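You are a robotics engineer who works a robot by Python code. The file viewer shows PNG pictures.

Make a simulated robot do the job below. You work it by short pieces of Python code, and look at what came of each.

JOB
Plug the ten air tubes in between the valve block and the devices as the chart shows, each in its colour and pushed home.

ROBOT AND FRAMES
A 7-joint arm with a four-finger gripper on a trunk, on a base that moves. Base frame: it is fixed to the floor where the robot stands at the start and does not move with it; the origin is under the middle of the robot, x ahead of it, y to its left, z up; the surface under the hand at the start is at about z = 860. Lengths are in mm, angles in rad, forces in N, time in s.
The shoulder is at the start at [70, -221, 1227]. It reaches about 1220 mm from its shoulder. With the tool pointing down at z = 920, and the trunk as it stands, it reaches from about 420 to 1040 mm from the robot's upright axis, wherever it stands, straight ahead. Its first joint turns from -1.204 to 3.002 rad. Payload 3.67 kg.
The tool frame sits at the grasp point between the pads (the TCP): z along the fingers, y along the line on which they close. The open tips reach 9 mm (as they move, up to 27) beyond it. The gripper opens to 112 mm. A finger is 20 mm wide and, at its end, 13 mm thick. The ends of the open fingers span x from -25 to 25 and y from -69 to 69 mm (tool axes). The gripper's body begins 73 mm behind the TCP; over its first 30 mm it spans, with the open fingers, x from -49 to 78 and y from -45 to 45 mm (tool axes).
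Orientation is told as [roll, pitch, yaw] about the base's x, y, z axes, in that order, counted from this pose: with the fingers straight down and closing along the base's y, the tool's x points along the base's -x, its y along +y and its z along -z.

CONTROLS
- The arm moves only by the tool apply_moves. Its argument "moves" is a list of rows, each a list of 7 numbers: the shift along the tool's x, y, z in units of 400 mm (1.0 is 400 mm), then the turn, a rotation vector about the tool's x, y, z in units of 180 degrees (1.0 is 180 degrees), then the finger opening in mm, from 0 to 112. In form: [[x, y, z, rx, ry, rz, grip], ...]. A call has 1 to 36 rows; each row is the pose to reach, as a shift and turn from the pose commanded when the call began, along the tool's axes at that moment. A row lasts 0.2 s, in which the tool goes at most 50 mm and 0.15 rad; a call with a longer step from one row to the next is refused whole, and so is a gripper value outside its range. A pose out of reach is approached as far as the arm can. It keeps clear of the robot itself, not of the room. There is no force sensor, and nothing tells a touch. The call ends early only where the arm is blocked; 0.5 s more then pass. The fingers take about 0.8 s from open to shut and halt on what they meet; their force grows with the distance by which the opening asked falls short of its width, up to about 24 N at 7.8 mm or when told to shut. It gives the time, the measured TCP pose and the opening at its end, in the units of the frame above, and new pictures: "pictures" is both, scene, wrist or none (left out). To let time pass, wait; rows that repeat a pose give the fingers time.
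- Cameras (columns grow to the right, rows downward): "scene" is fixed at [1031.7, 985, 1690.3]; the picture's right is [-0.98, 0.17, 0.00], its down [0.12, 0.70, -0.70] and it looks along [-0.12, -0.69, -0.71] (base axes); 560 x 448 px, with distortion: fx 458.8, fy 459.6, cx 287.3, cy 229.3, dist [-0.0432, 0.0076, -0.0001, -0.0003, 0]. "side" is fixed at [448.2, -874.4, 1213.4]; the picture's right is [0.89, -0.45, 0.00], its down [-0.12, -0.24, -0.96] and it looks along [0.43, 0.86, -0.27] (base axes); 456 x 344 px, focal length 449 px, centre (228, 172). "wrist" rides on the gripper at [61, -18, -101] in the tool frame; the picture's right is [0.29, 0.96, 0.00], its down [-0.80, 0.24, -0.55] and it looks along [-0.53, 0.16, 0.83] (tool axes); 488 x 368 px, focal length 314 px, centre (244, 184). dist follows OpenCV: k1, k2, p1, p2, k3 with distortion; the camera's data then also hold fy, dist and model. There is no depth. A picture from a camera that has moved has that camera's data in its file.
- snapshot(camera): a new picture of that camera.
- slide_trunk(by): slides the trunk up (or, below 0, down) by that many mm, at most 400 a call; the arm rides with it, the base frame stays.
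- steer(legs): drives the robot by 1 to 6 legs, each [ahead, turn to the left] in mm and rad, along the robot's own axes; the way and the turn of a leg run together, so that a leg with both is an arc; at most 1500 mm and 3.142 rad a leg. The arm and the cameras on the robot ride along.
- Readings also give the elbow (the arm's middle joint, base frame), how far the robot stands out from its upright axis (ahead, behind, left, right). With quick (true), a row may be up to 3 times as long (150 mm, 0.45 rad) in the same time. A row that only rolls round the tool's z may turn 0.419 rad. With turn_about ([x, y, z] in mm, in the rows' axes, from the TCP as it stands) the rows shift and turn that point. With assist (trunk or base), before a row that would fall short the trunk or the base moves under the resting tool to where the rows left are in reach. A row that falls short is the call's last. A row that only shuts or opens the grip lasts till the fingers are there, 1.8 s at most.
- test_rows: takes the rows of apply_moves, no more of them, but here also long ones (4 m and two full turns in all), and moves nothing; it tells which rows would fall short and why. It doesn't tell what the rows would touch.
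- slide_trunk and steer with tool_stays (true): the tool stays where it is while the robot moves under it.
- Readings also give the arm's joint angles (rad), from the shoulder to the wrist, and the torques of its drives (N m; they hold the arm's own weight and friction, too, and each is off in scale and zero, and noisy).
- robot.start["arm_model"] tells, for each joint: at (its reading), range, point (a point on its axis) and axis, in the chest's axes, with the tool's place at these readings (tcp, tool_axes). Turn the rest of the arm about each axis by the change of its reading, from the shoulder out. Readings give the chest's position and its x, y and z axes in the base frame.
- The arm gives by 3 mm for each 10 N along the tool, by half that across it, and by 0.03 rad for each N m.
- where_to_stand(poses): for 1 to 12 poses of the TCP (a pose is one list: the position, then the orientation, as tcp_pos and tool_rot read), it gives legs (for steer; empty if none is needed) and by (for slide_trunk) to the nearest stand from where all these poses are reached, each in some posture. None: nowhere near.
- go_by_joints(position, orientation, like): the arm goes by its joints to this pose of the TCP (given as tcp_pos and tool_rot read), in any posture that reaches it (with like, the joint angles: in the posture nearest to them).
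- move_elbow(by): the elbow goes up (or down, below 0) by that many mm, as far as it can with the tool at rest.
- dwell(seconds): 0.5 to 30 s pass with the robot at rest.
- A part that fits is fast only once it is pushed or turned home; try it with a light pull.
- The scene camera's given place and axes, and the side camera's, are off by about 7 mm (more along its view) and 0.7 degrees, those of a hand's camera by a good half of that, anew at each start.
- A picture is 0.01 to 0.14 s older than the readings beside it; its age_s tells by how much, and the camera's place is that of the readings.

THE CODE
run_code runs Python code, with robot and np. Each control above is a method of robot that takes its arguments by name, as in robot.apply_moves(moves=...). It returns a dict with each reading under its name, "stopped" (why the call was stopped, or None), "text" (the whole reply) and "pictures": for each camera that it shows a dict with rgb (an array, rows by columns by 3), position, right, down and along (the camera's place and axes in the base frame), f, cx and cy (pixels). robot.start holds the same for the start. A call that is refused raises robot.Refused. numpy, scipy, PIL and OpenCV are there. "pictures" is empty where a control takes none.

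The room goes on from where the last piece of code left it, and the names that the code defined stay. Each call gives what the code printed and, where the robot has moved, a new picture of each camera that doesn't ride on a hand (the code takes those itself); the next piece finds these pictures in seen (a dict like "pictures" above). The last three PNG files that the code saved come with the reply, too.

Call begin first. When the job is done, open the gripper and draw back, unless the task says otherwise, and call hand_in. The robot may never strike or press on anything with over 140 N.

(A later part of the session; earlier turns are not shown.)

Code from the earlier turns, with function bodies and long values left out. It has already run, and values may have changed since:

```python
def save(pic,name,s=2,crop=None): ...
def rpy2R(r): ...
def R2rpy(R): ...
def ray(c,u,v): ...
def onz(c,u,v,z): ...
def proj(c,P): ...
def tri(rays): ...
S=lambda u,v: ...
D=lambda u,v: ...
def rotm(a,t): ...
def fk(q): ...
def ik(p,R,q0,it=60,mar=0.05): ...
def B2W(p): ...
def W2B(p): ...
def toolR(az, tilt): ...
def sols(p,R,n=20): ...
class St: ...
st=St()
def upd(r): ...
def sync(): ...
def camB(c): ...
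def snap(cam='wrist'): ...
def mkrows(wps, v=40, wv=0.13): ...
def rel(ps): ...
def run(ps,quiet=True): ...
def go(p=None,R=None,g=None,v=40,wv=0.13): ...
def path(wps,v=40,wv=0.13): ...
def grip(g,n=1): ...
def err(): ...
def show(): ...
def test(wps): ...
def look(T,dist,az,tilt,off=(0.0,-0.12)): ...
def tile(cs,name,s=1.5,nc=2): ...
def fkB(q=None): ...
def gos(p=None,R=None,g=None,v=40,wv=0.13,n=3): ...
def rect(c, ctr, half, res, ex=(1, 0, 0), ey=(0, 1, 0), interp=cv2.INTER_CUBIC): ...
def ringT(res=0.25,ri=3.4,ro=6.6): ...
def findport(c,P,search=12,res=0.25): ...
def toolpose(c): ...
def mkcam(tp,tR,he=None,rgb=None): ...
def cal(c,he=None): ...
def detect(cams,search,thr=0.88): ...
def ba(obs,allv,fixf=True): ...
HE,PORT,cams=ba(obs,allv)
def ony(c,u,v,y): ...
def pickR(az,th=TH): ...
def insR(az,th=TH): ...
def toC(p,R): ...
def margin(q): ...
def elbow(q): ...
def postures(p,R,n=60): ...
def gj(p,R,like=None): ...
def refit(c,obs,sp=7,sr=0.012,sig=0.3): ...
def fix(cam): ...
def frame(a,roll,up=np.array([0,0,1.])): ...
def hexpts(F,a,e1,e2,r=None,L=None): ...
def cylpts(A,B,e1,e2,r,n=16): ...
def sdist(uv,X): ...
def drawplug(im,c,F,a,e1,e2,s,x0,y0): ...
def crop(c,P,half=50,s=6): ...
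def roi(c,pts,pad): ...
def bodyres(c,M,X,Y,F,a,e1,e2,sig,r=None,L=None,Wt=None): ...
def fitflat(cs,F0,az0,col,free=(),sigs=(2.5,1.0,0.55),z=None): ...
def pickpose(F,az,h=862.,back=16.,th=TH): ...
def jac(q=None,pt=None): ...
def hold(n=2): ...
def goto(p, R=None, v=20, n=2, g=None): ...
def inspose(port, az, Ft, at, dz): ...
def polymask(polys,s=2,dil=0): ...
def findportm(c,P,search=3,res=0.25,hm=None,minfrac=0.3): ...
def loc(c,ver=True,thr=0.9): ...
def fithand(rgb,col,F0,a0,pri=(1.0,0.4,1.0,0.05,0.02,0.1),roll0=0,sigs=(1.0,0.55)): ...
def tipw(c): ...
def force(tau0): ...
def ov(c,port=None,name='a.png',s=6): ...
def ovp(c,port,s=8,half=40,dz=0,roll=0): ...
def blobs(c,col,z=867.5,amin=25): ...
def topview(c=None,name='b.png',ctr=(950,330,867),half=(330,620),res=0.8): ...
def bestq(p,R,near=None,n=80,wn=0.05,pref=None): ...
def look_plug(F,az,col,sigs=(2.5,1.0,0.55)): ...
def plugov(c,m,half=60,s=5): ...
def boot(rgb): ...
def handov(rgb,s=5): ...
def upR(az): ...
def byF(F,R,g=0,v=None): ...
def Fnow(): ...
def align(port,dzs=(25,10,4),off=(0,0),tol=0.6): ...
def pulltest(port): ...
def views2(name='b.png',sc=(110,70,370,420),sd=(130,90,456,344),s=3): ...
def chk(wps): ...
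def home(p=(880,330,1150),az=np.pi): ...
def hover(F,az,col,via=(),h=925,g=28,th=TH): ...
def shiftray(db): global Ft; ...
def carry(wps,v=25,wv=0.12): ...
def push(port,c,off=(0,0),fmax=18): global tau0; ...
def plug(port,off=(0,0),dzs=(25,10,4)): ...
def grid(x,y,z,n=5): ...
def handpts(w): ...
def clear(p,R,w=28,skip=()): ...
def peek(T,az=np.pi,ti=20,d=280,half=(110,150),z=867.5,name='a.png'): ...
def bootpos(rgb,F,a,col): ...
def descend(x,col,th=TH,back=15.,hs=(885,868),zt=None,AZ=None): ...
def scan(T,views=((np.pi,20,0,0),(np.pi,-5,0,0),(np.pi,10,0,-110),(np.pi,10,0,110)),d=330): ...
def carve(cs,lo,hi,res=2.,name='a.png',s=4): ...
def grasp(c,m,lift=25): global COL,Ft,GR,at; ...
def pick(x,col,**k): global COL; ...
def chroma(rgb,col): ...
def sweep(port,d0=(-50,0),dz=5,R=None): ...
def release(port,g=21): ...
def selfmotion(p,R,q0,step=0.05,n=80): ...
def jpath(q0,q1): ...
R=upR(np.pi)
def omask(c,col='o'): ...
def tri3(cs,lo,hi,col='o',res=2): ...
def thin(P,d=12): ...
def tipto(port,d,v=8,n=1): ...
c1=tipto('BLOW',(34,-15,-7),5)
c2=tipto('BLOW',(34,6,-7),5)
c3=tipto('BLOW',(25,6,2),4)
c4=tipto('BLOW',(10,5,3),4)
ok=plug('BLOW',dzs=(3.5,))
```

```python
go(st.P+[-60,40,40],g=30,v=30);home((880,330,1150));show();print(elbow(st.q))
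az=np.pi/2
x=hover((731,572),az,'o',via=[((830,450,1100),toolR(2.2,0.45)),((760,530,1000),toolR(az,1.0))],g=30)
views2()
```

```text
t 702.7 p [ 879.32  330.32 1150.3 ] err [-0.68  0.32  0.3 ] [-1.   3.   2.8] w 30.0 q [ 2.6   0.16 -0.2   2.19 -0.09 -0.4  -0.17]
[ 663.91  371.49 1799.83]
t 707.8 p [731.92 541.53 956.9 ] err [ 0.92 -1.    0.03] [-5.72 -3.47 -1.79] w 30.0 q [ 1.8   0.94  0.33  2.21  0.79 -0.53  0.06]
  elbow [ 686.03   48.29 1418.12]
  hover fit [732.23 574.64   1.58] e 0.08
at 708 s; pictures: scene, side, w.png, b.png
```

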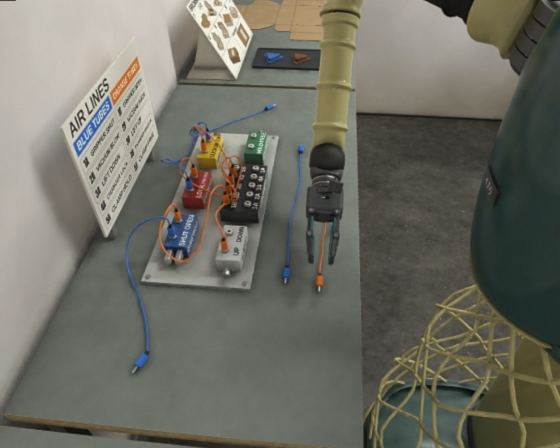

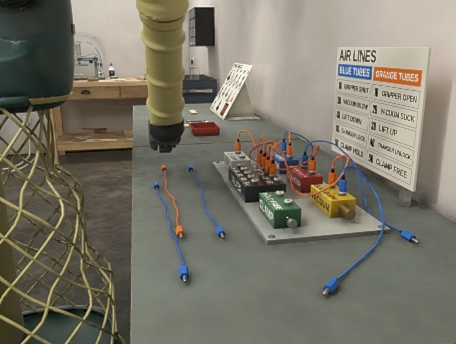

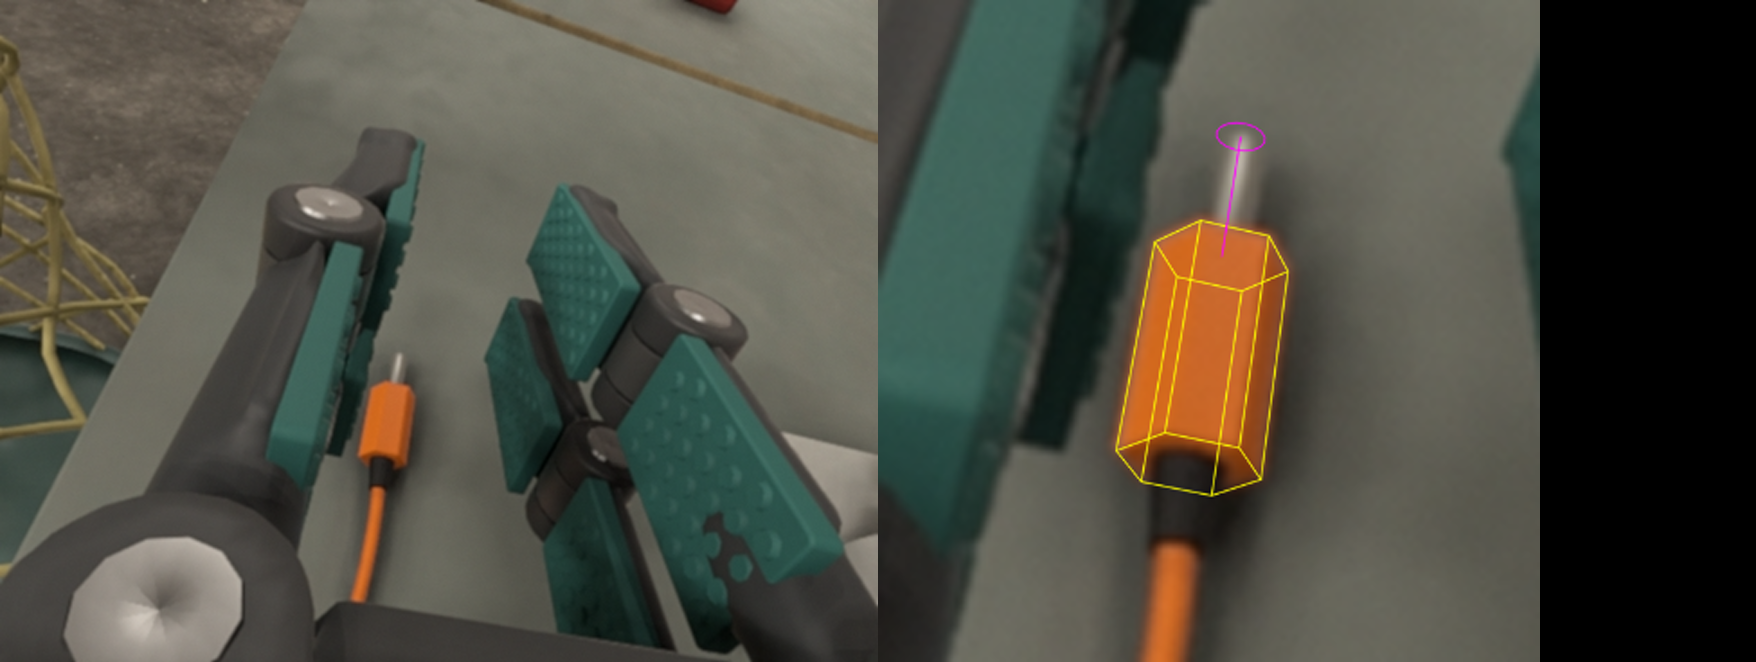

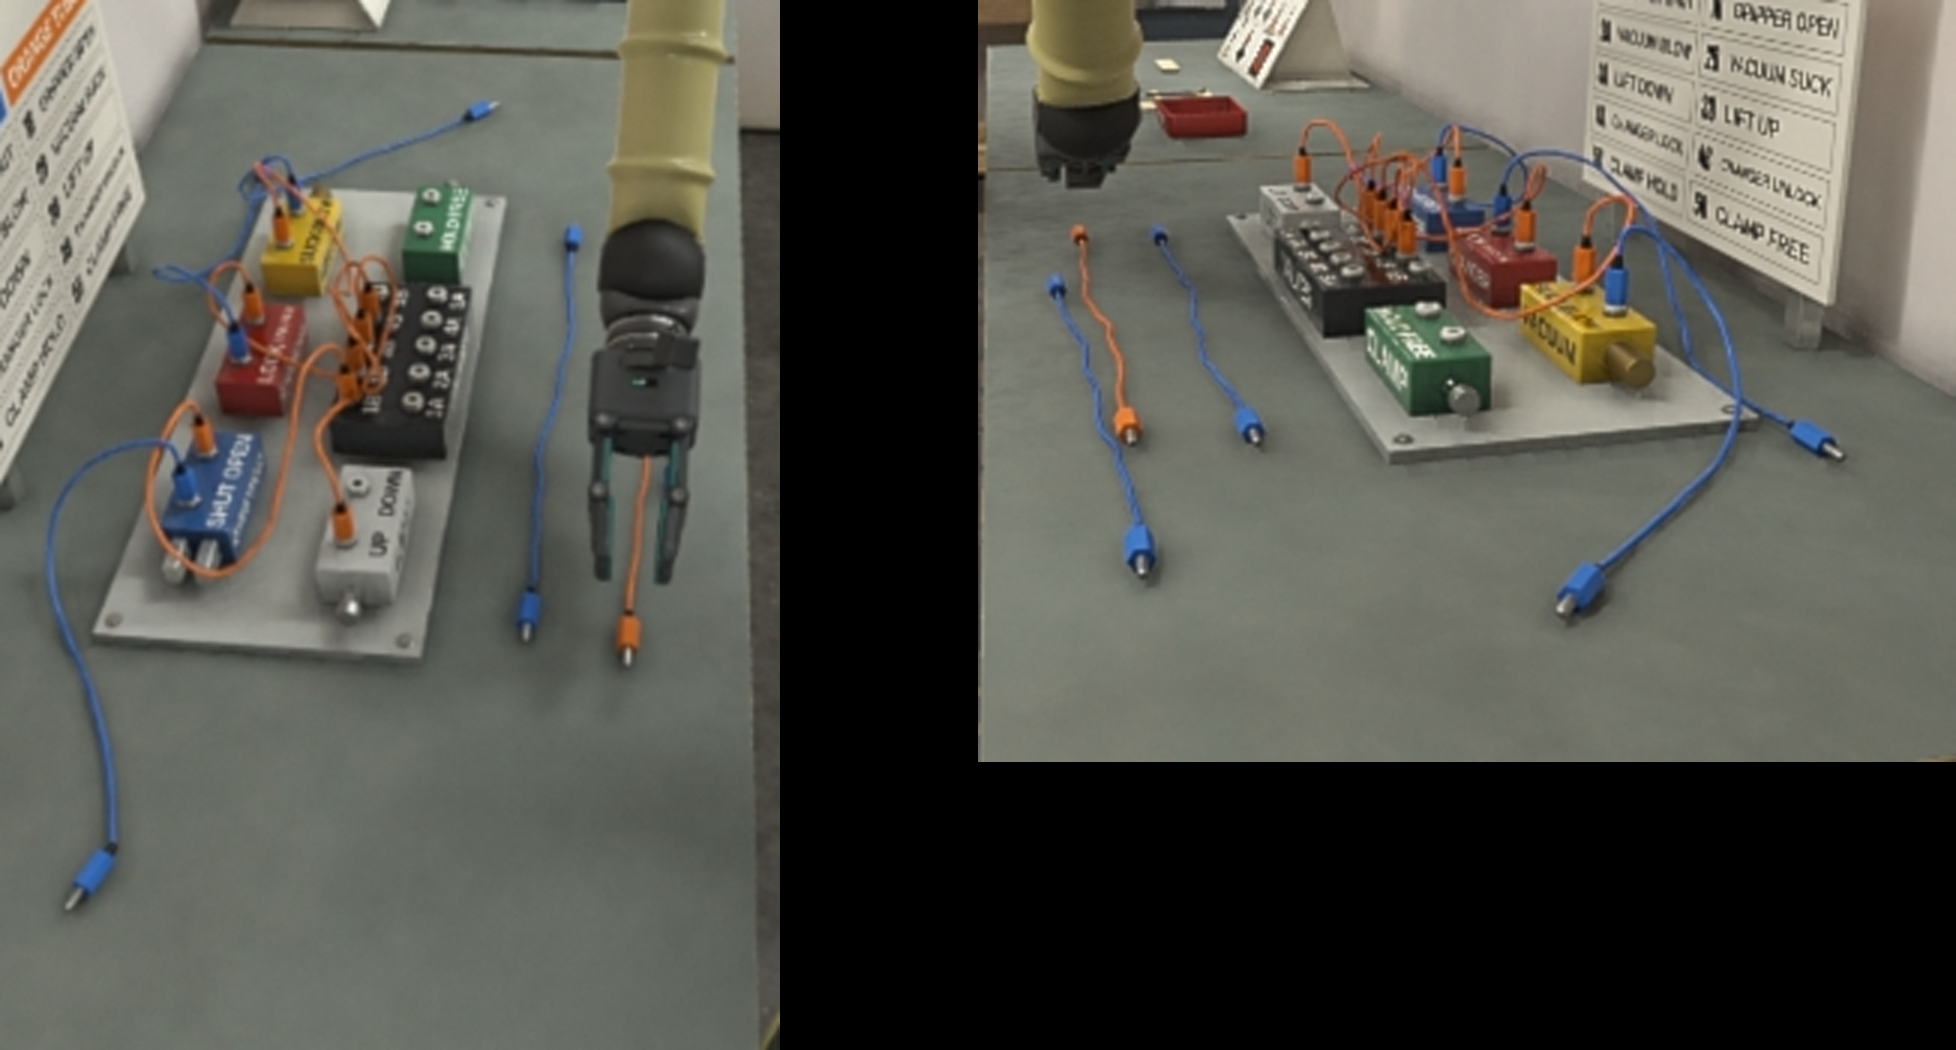

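```python
ok=pick(x,'o');print(ok)
if ok:
    wps=[byF((738,560,1000),toolR(az,0.95)),byF((750,480,1150),toolR(az+0.1,0.3)),byF((755,400,1295),upR(az+0.5))]
    print(carry(wps,v=22))
```

```text
clearance [('plate', 106.4), ('valve', 115.4), ('lift', 133.1)]
  h 885 [732.48 574.56   1.58] e 0.07 in tool [-34.56   0.15  43.48]
  h 868 [732.26 573.71   1.57] e 0.09 in tool [-21.39  -0.94  37.47]
  low K 863.4/863.2 [732.68 574.1    1.57] e 0.07 in tool [-15.88   1.57  37.04] dt [-0.15 -0.18]
  Ft [-15.88   0.    37.05] [0.34 0.02 0.94] width 16.5 boot before/after [25.8 35.5] [26.4 35.9]
True
TEST: would fall short: row 5 (row 5: joint 4 at its end (1 is at the shoulder); short by 62.0 mm and 0.332 rad; the last pose is in reach with the trunk moved by -50.0 mm; with assist the robot looks for a place from which the rows are in reach)
False
at 713 s; pictures: scene, side, a.png
```

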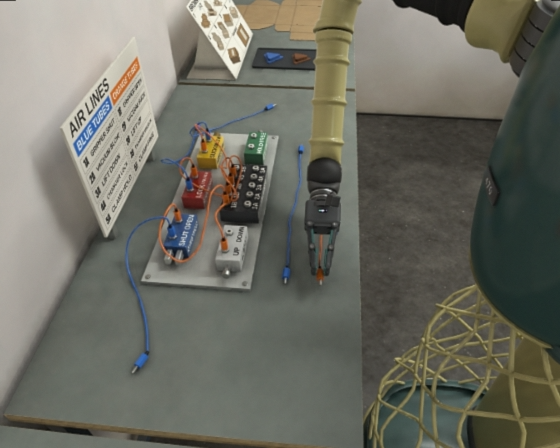

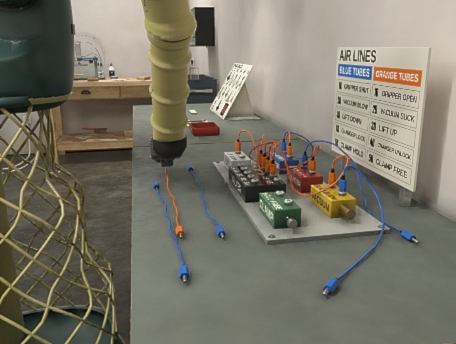

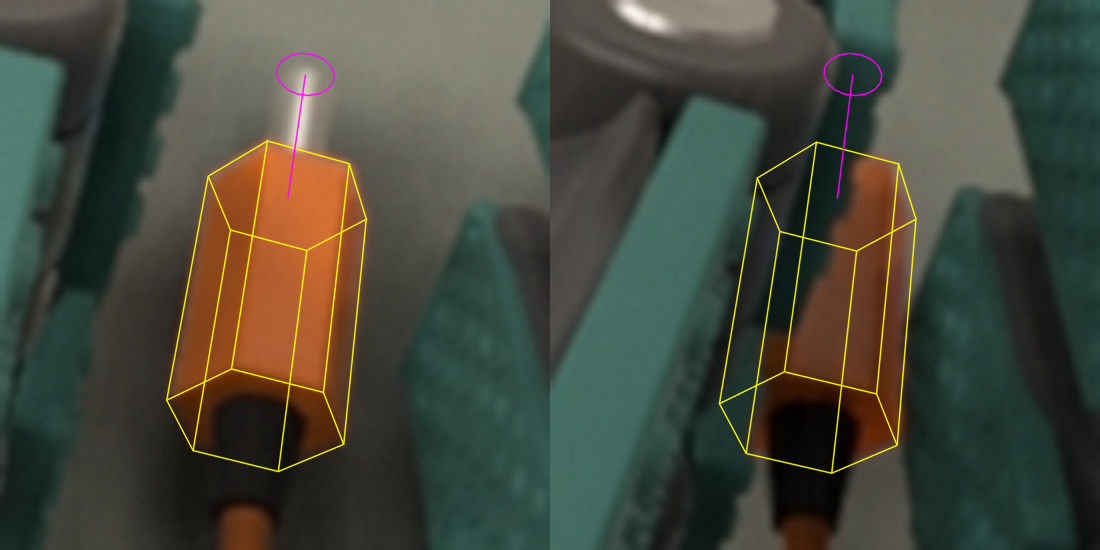

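```python
for U,V,ti,da in[(760,400,0.6,0),(760,400,0.6,0.4),(770,380,0.3,0.2),(780,360,0.0,0),(790,340,-0.35,0),(760,400,0.9,0.5)]:
    wps=[byF((738,560,1000),toolR(az,0.95)),byF((750,500,1150),toolR(az,max(ti,0.6))),byF((U,V,1335),toolR(az+da,ti))]
    w2=wps+[byF((U,V,1290),toolR(az+da,ti)),byF((840,270,1200),toolR(2.3,min(ti,0.1))),byF((900,160,1120),upR(2.8)),byF((940,70,1030),upR(np.pi))]
    print(U,V,ti,da,chk(wps),chk(w2))
```

```text
760 400 0.6 0 True True
760 400 0.6 0.4 True True
770 380 0.3 0.2 True True
780 360 0.0 0 True True
790 340 -0.35 0 True True
760 400 0.9 0.5 True True
at 713 s; pictures: scene, side
```

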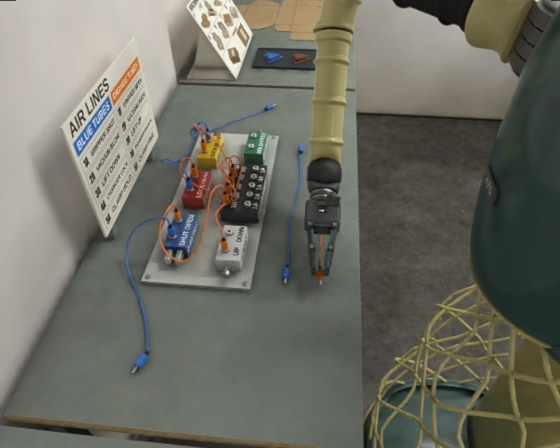

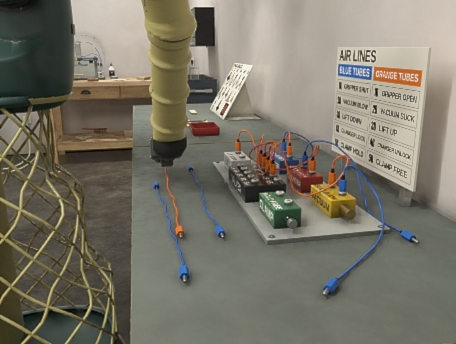

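```python
wps=[byF((738,560,1000),toolR(az,0.95)),byF((745,520,1150),toolR(az,0.6)),byF((755,430,1335),toolR(az+0.1,0.4))]
print(carry(wps,v=22))
```

```text
t 721.0 p [ 757.78  431.76 1375.1 ] err [ 2.8   1.56 -0.21] [ 2.63  3.96 -3.84] w 16.5 q [ 2.72  1.28  0.82  2.34 -0.85 -1.34  2.42]
  elbow [ 468.46  -29.32 1530.27]
  loc FREE(-0.3,0.2|1.0) HOLD(-0.4,0.2|1.0) 5A(0.0,0.4|0.7) corr [ 0.14 -0.06  0.08] res 0.20
True
at 722 s; pictures: scene, side, w.png, b.png
```

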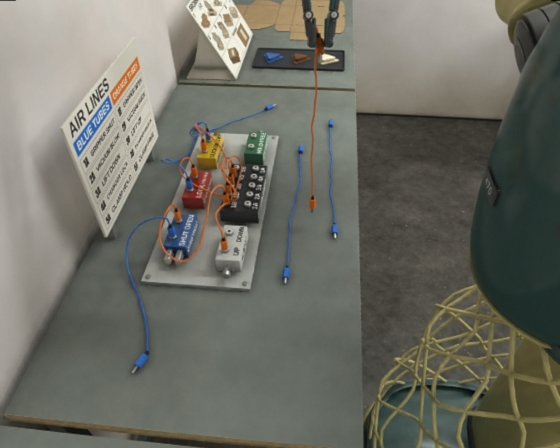

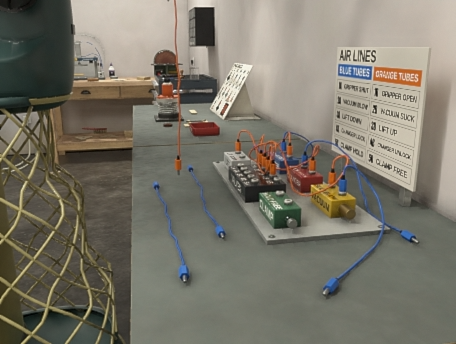

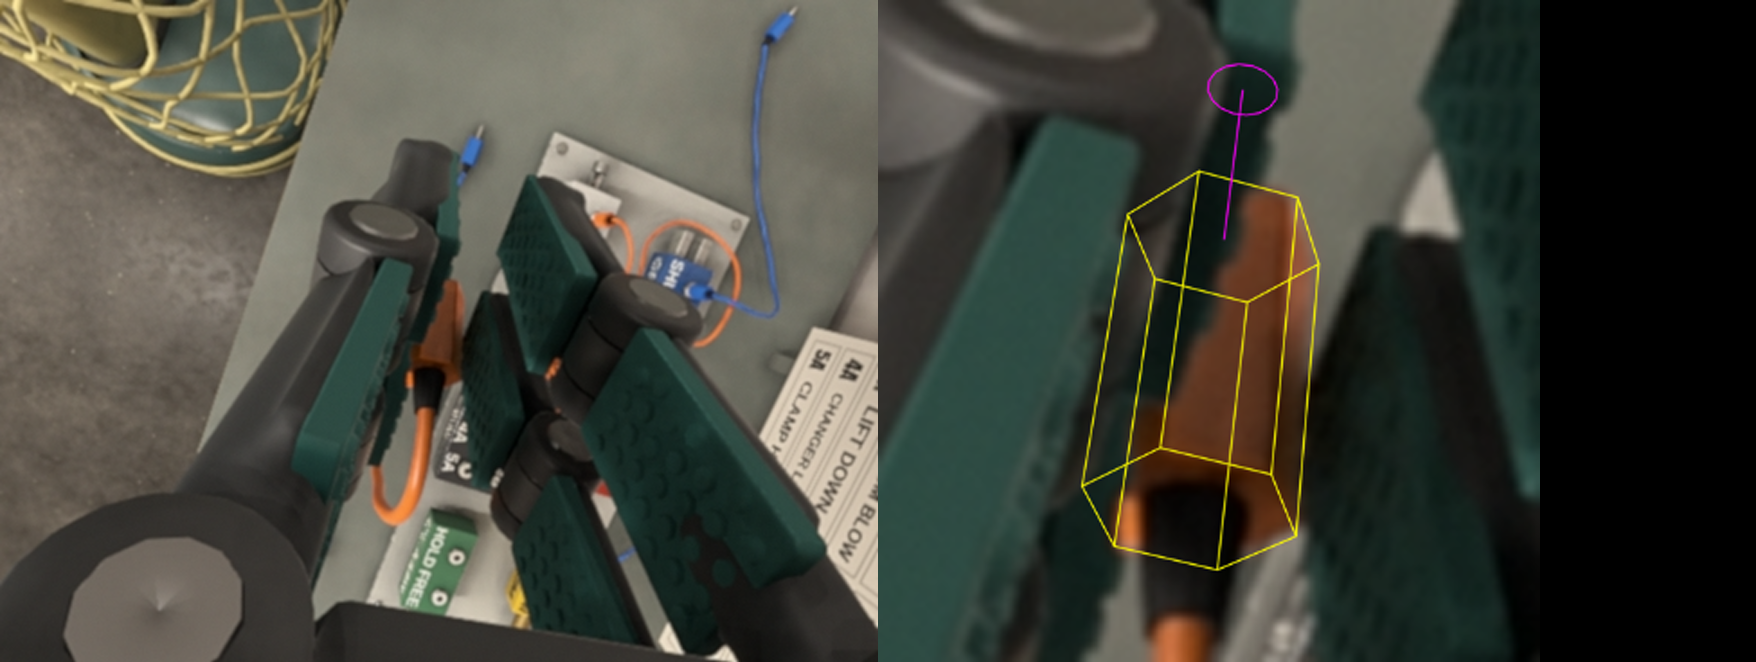

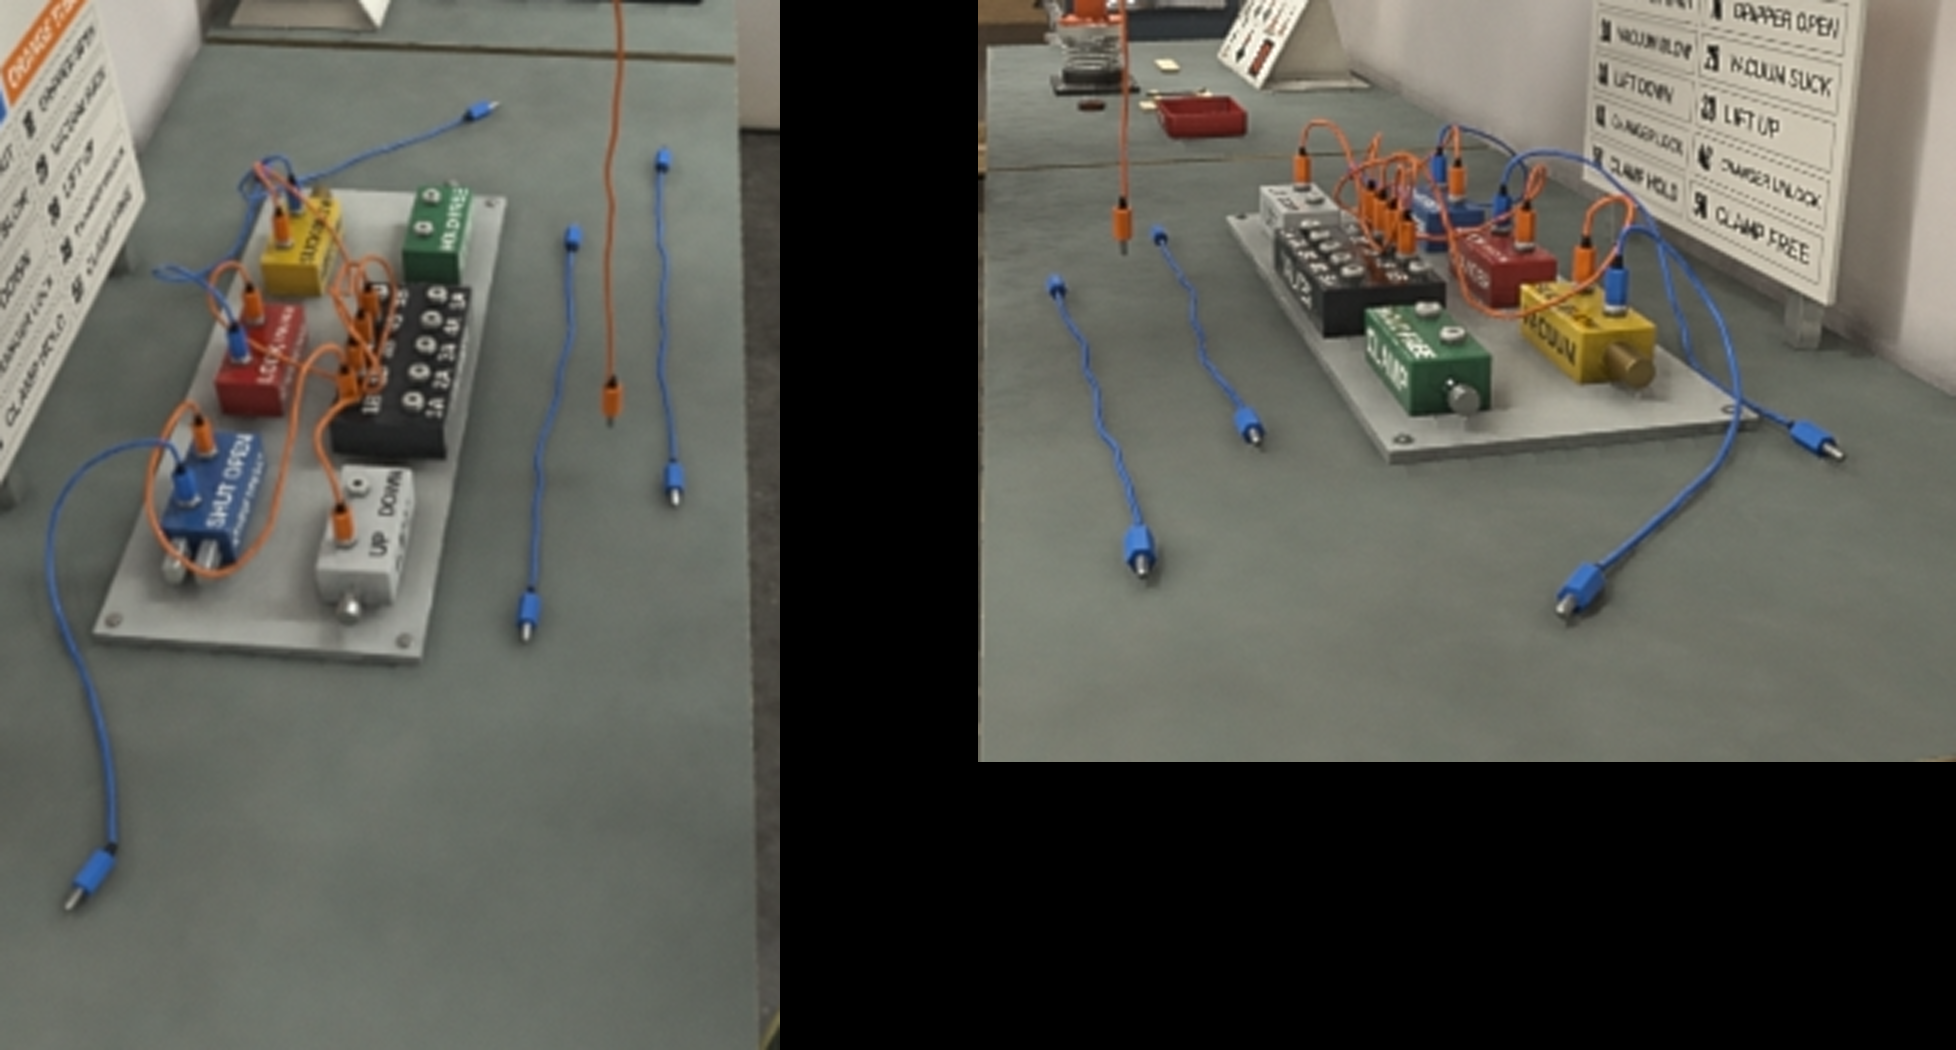

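```python
P=tri3([fix('scene'),fix('side')],(700,300,862),(800,440,940));print(thin(P))
for U,V,a,ti in[(725,410,2.3,0.5),(715,410,2.4,0.7),(730,415,2.1,0.5),(735,420,2.0,0.6)]:
    wps=[byF((U,V,1335),toolR(a,ti)),byF((U,V,1300),toolR(a,ti),0,10),byF((U+35,V-50,1255),toolR(a+0.35,ti),0,12),byF((830,260,1200),toolR(2.95,0.2)),byF((890,160,1120),upR(np.pi)),byF((945,75,1020),upR(np.pi))]
    print(U,V,a,ti,chk(wps))
```

```text
[[757. 347. 922.]
 [758. 356. 930.]
 [758. 358. 919.]
 [759. 366. 936.]
 [758. 368. 926.]
 [759. 372. 916.]
 [760. 378. 934.]
 [760. 382. 922.]
 [761. 389. 931.]
 [762. 336. 921.]
 [762. 344. 926.]
 [765. 351. 917.]
 [766. 363. 914.]
 [765. 395. 936.]
 [766. 354. 925.]
 [766. 363. 935.]
 [767. 366. 924.]
 [766. 384. 936.]]
725 410 2.3 0.5 True
715 410 2.4 0.7 True
730 415 2.1 0.5 True
735 420 2.0 0.6 True
at 724 s; pictures: scene, side
```

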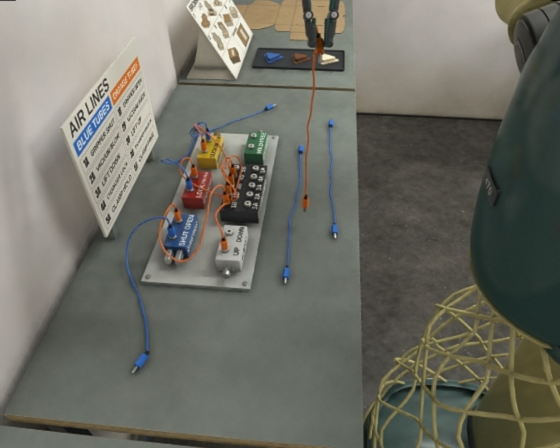

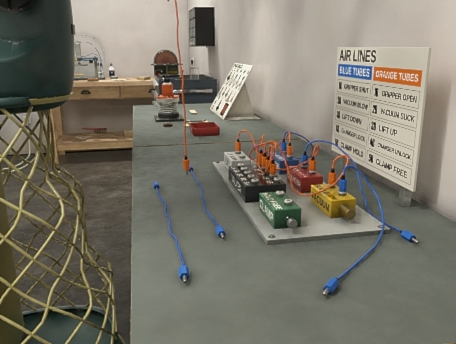

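```python
U,V,a,ti=712,418,2.3,0.5
path([byF((U,V,1335),toolR(a,ti))],v=10,wv=0.06);hold(6)
wps=[byF((U,V,1302),toolR(a,ti),0,10),byF((U+35,V-50,1262),toolR(a+0.35,ti),0,12),byF((820,270,1205),toolR(2.95,0.2)),byF((885,165,1120),upR(np.pi)),byF((945,75,1010),upR(np.pi))]
print(carry(wps,v=20))
```

```text
t 739.4 p [ 918.57   77.11 1036.5 ] err [ 1.03  2.11 -3.01] [ 0.94 -0.42  3.14] w 16.0 q [ 2.25  1.6   0.63  1.94 -1.83 -1.01  0.43]
  elbow [ 397.53  -60.19 1362.61]
  loc FREE(-0.7,-0.0|1.0) HOLD(-0.6,-0.3|1.0) 5A(-0.4,-0.7|0.9) 5B(-0.8,-0.9|0.5) corr [0.14 0.   0.82] res 0.12
True
at 739 s; pictures: scene, side, w.png, b.png
```

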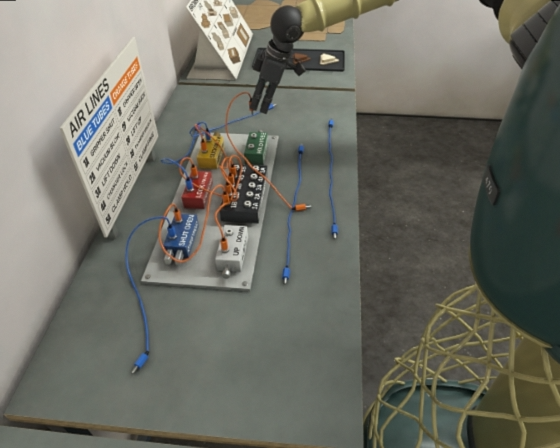

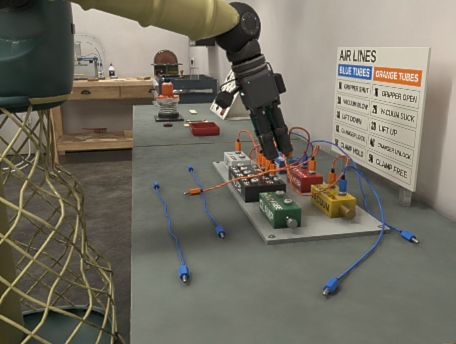

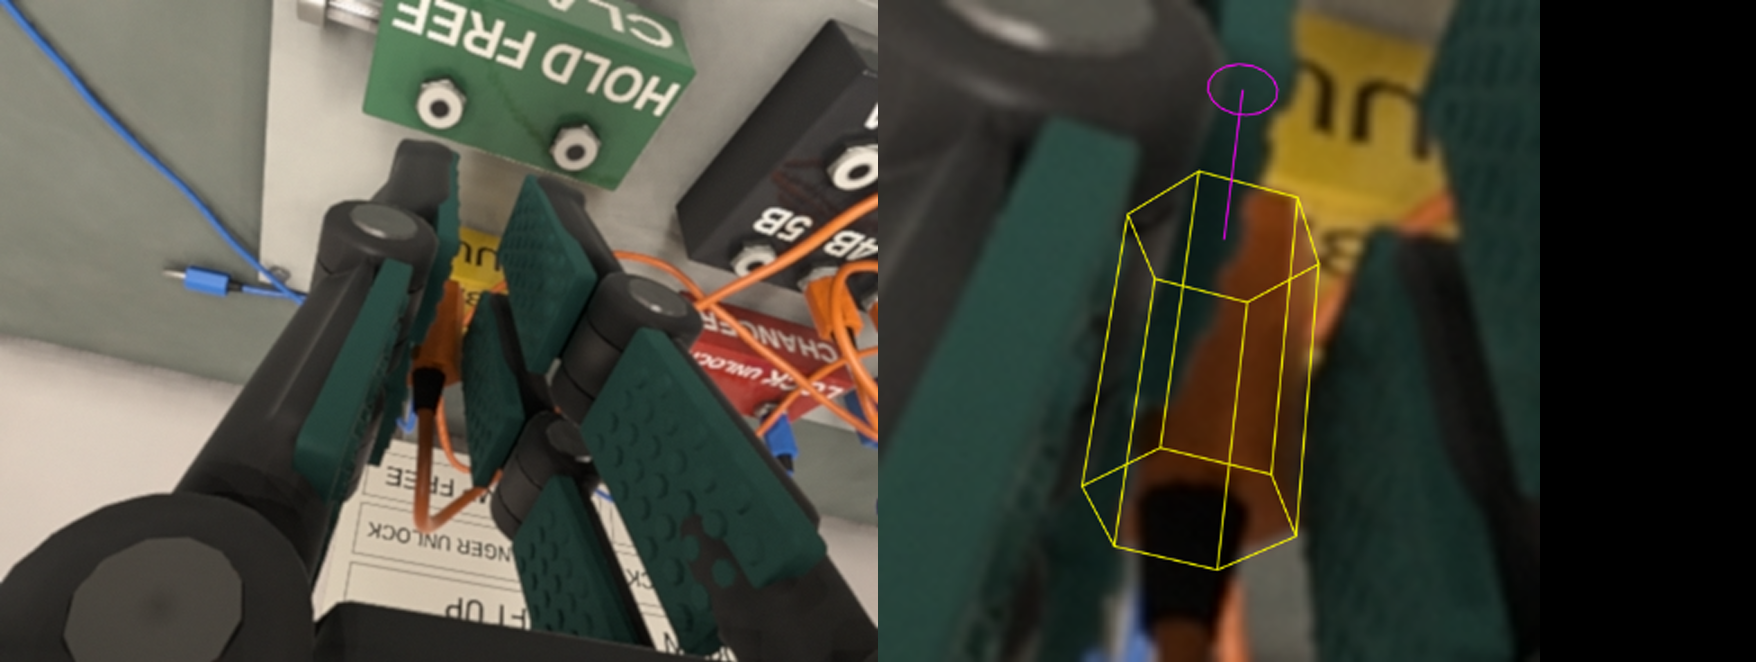

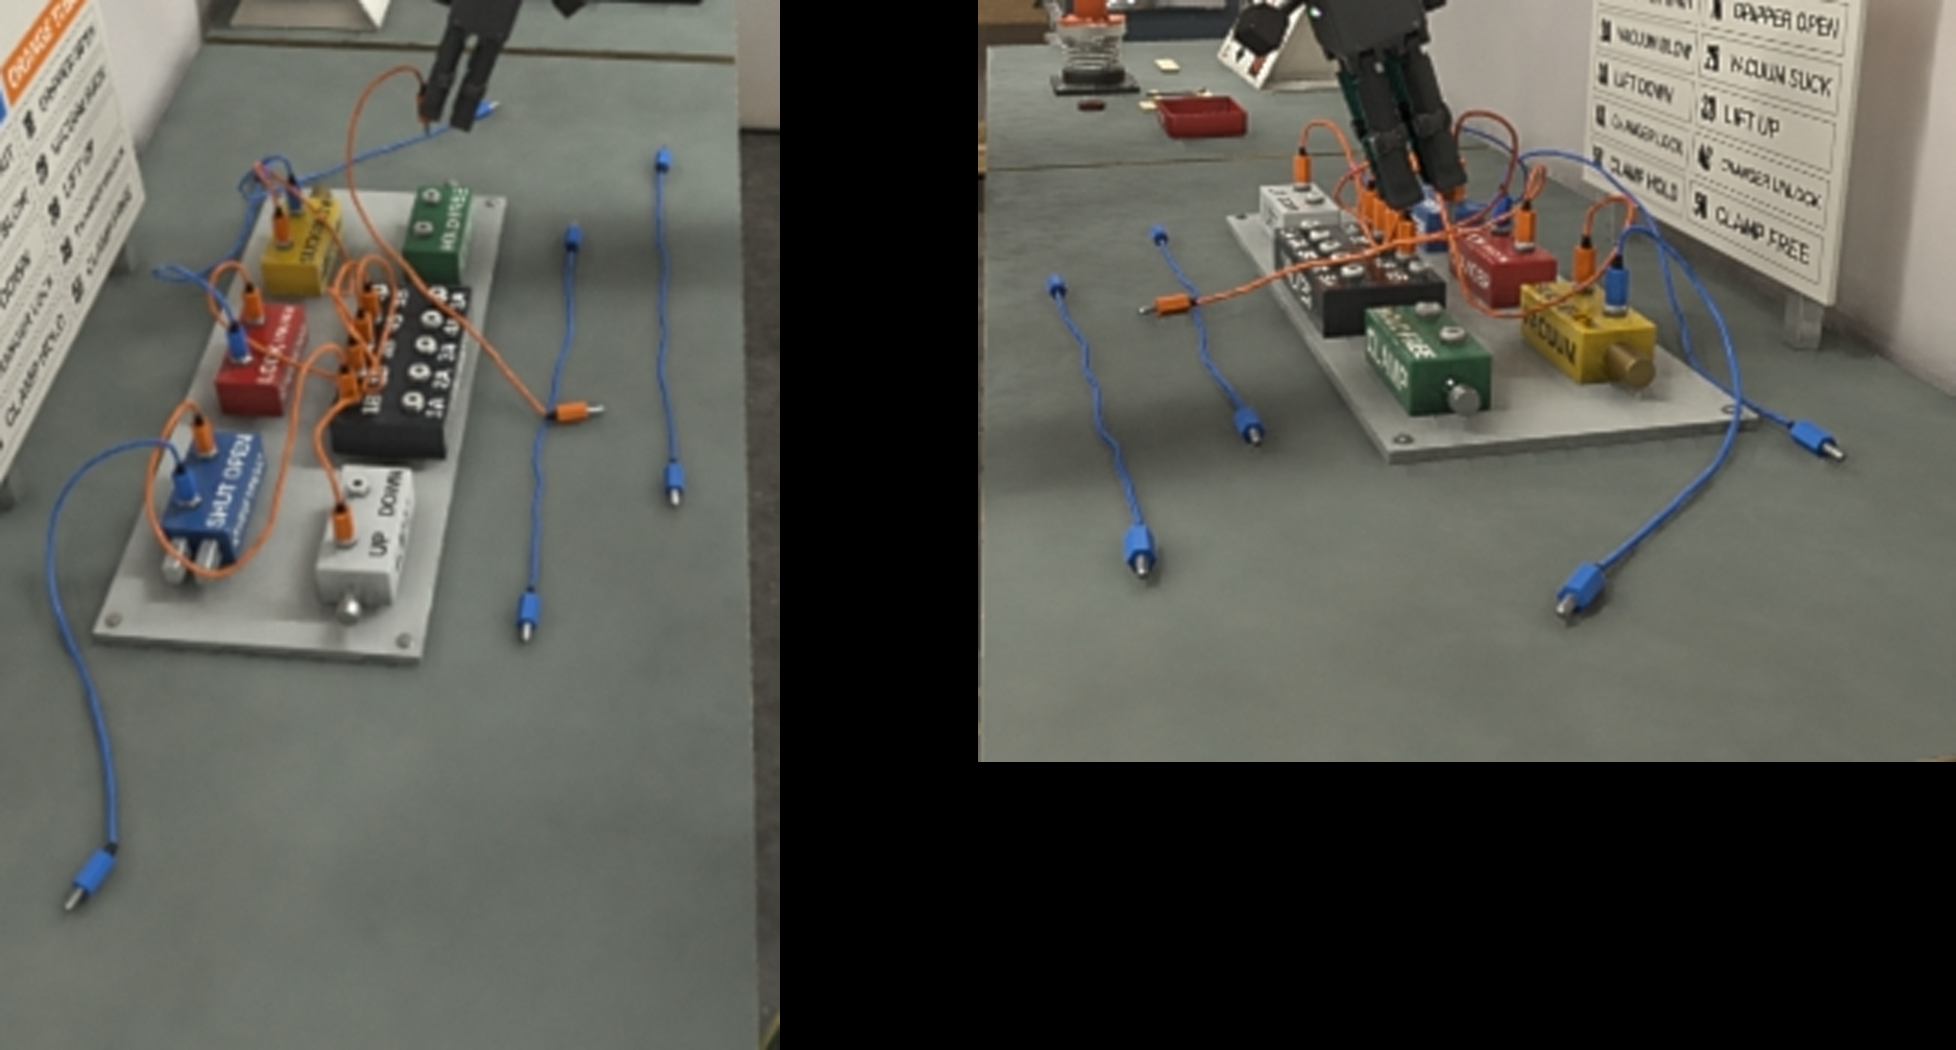

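```python
R=upR(np.pi)
wps=[byF((860,140,1130),R),byF((740,170,1200),R),byF((660,130,1205),R,0,15),byF((630,90,1205),R,0,10)]
print(carry(wps,v=20))
```

```text
t 745.8 p [ 603.06   89.04 1234.6 ] err [ 0.52 -0.96  0.09] [ 0.94 -0.42  3.14] w 16.0 q [ 2.08  2.28  1.51  2.45 -1.59 -1.7   0.18]
  elbow [ 101.76   39.91 1224.88]
  loc  corr [0. 0. 0.] res 0.00
True
at 746 s; pictures: scene, side, w.png, b.png
```

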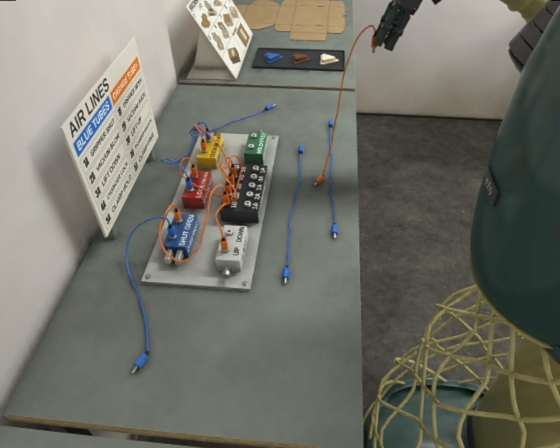

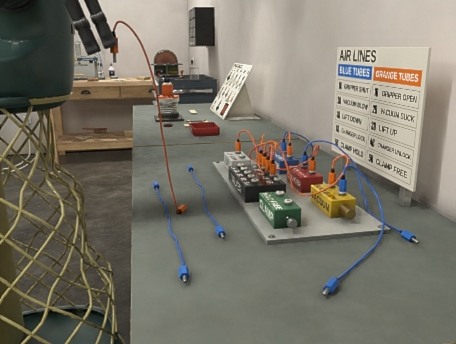

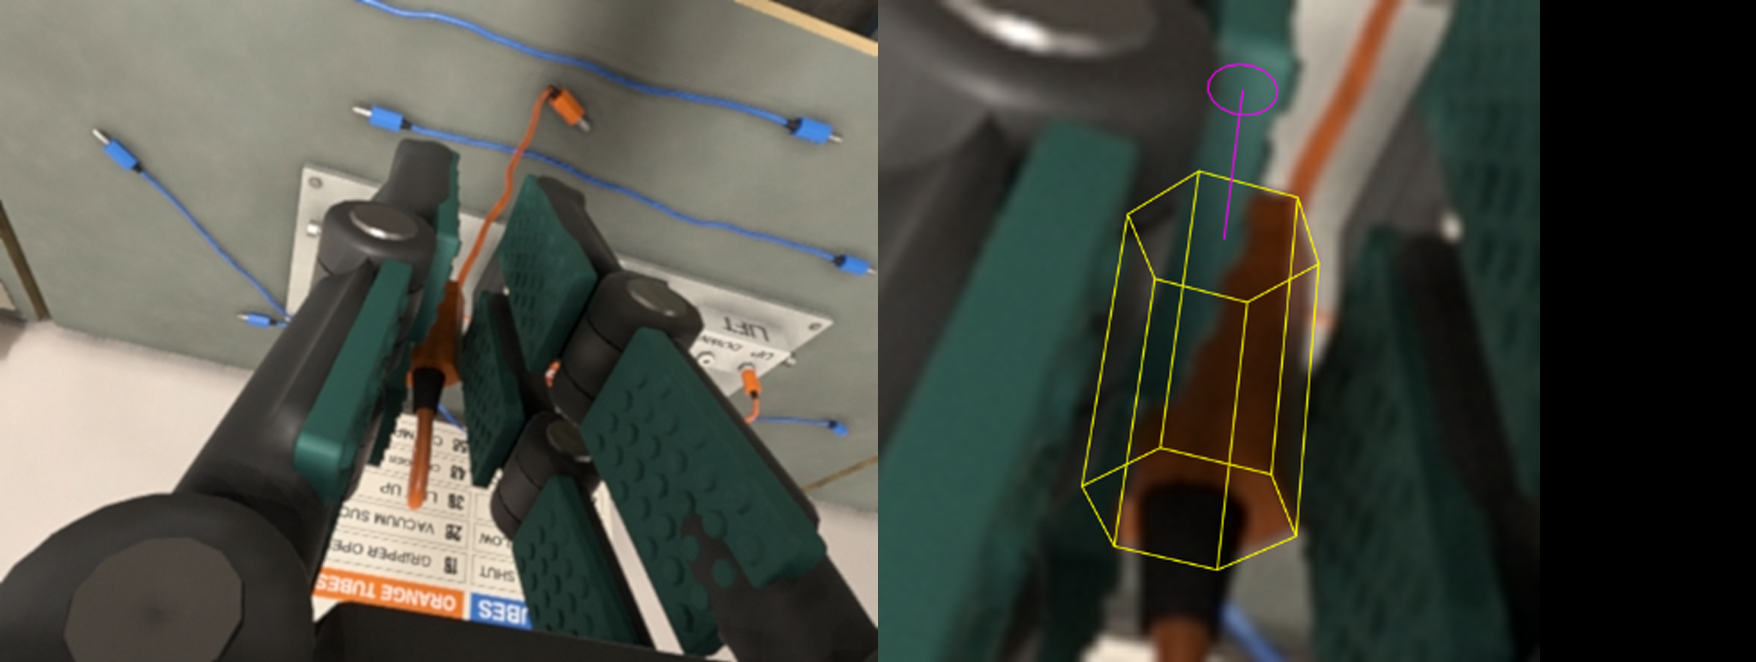

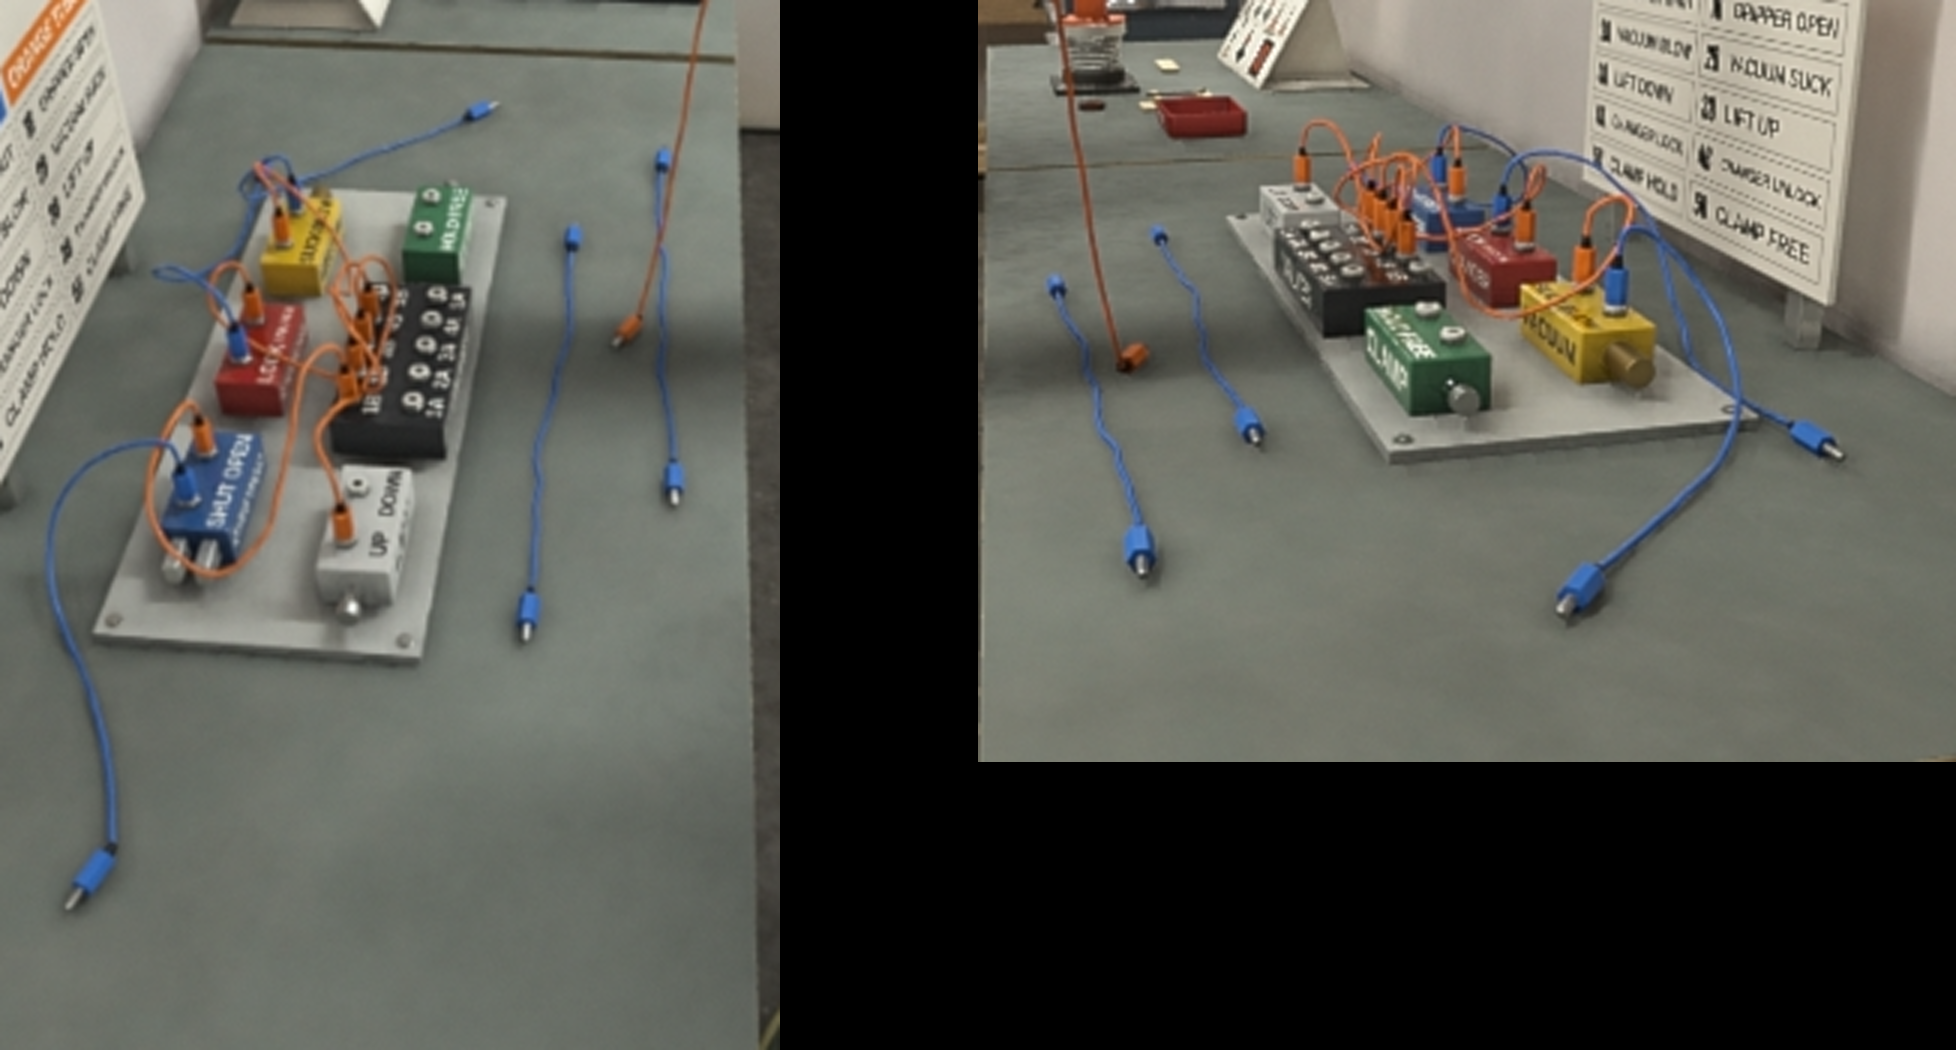

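```python
wps=[byF((700,50,1180),R),byF((800,20,1130),R),byF((900,40,1060),R),byF((945,70,1000),R)]
print(carry(wps,v=20))
```

```text
t 752.4 p [ 917.39   70.04 1027.3 ] err [-0.15  0.04 -2.21] [ 0.94 -0.42  3.14] w 16.0 q [ 1.95  1.59  0.91  1.93 -1.83 -0.99  0.42]
  elbow [ 397.06  -59.43 1363.62]
  loc FREE(-0.4,-0.0|0.8) HOLD(-0.4,-0.3|0.9) 5B(-0.5,-0.5|1.0) corr [0.09 0.05 0.42] res 0.17
True
at 752 s; pictures: scene, side, w.png, b.png
```

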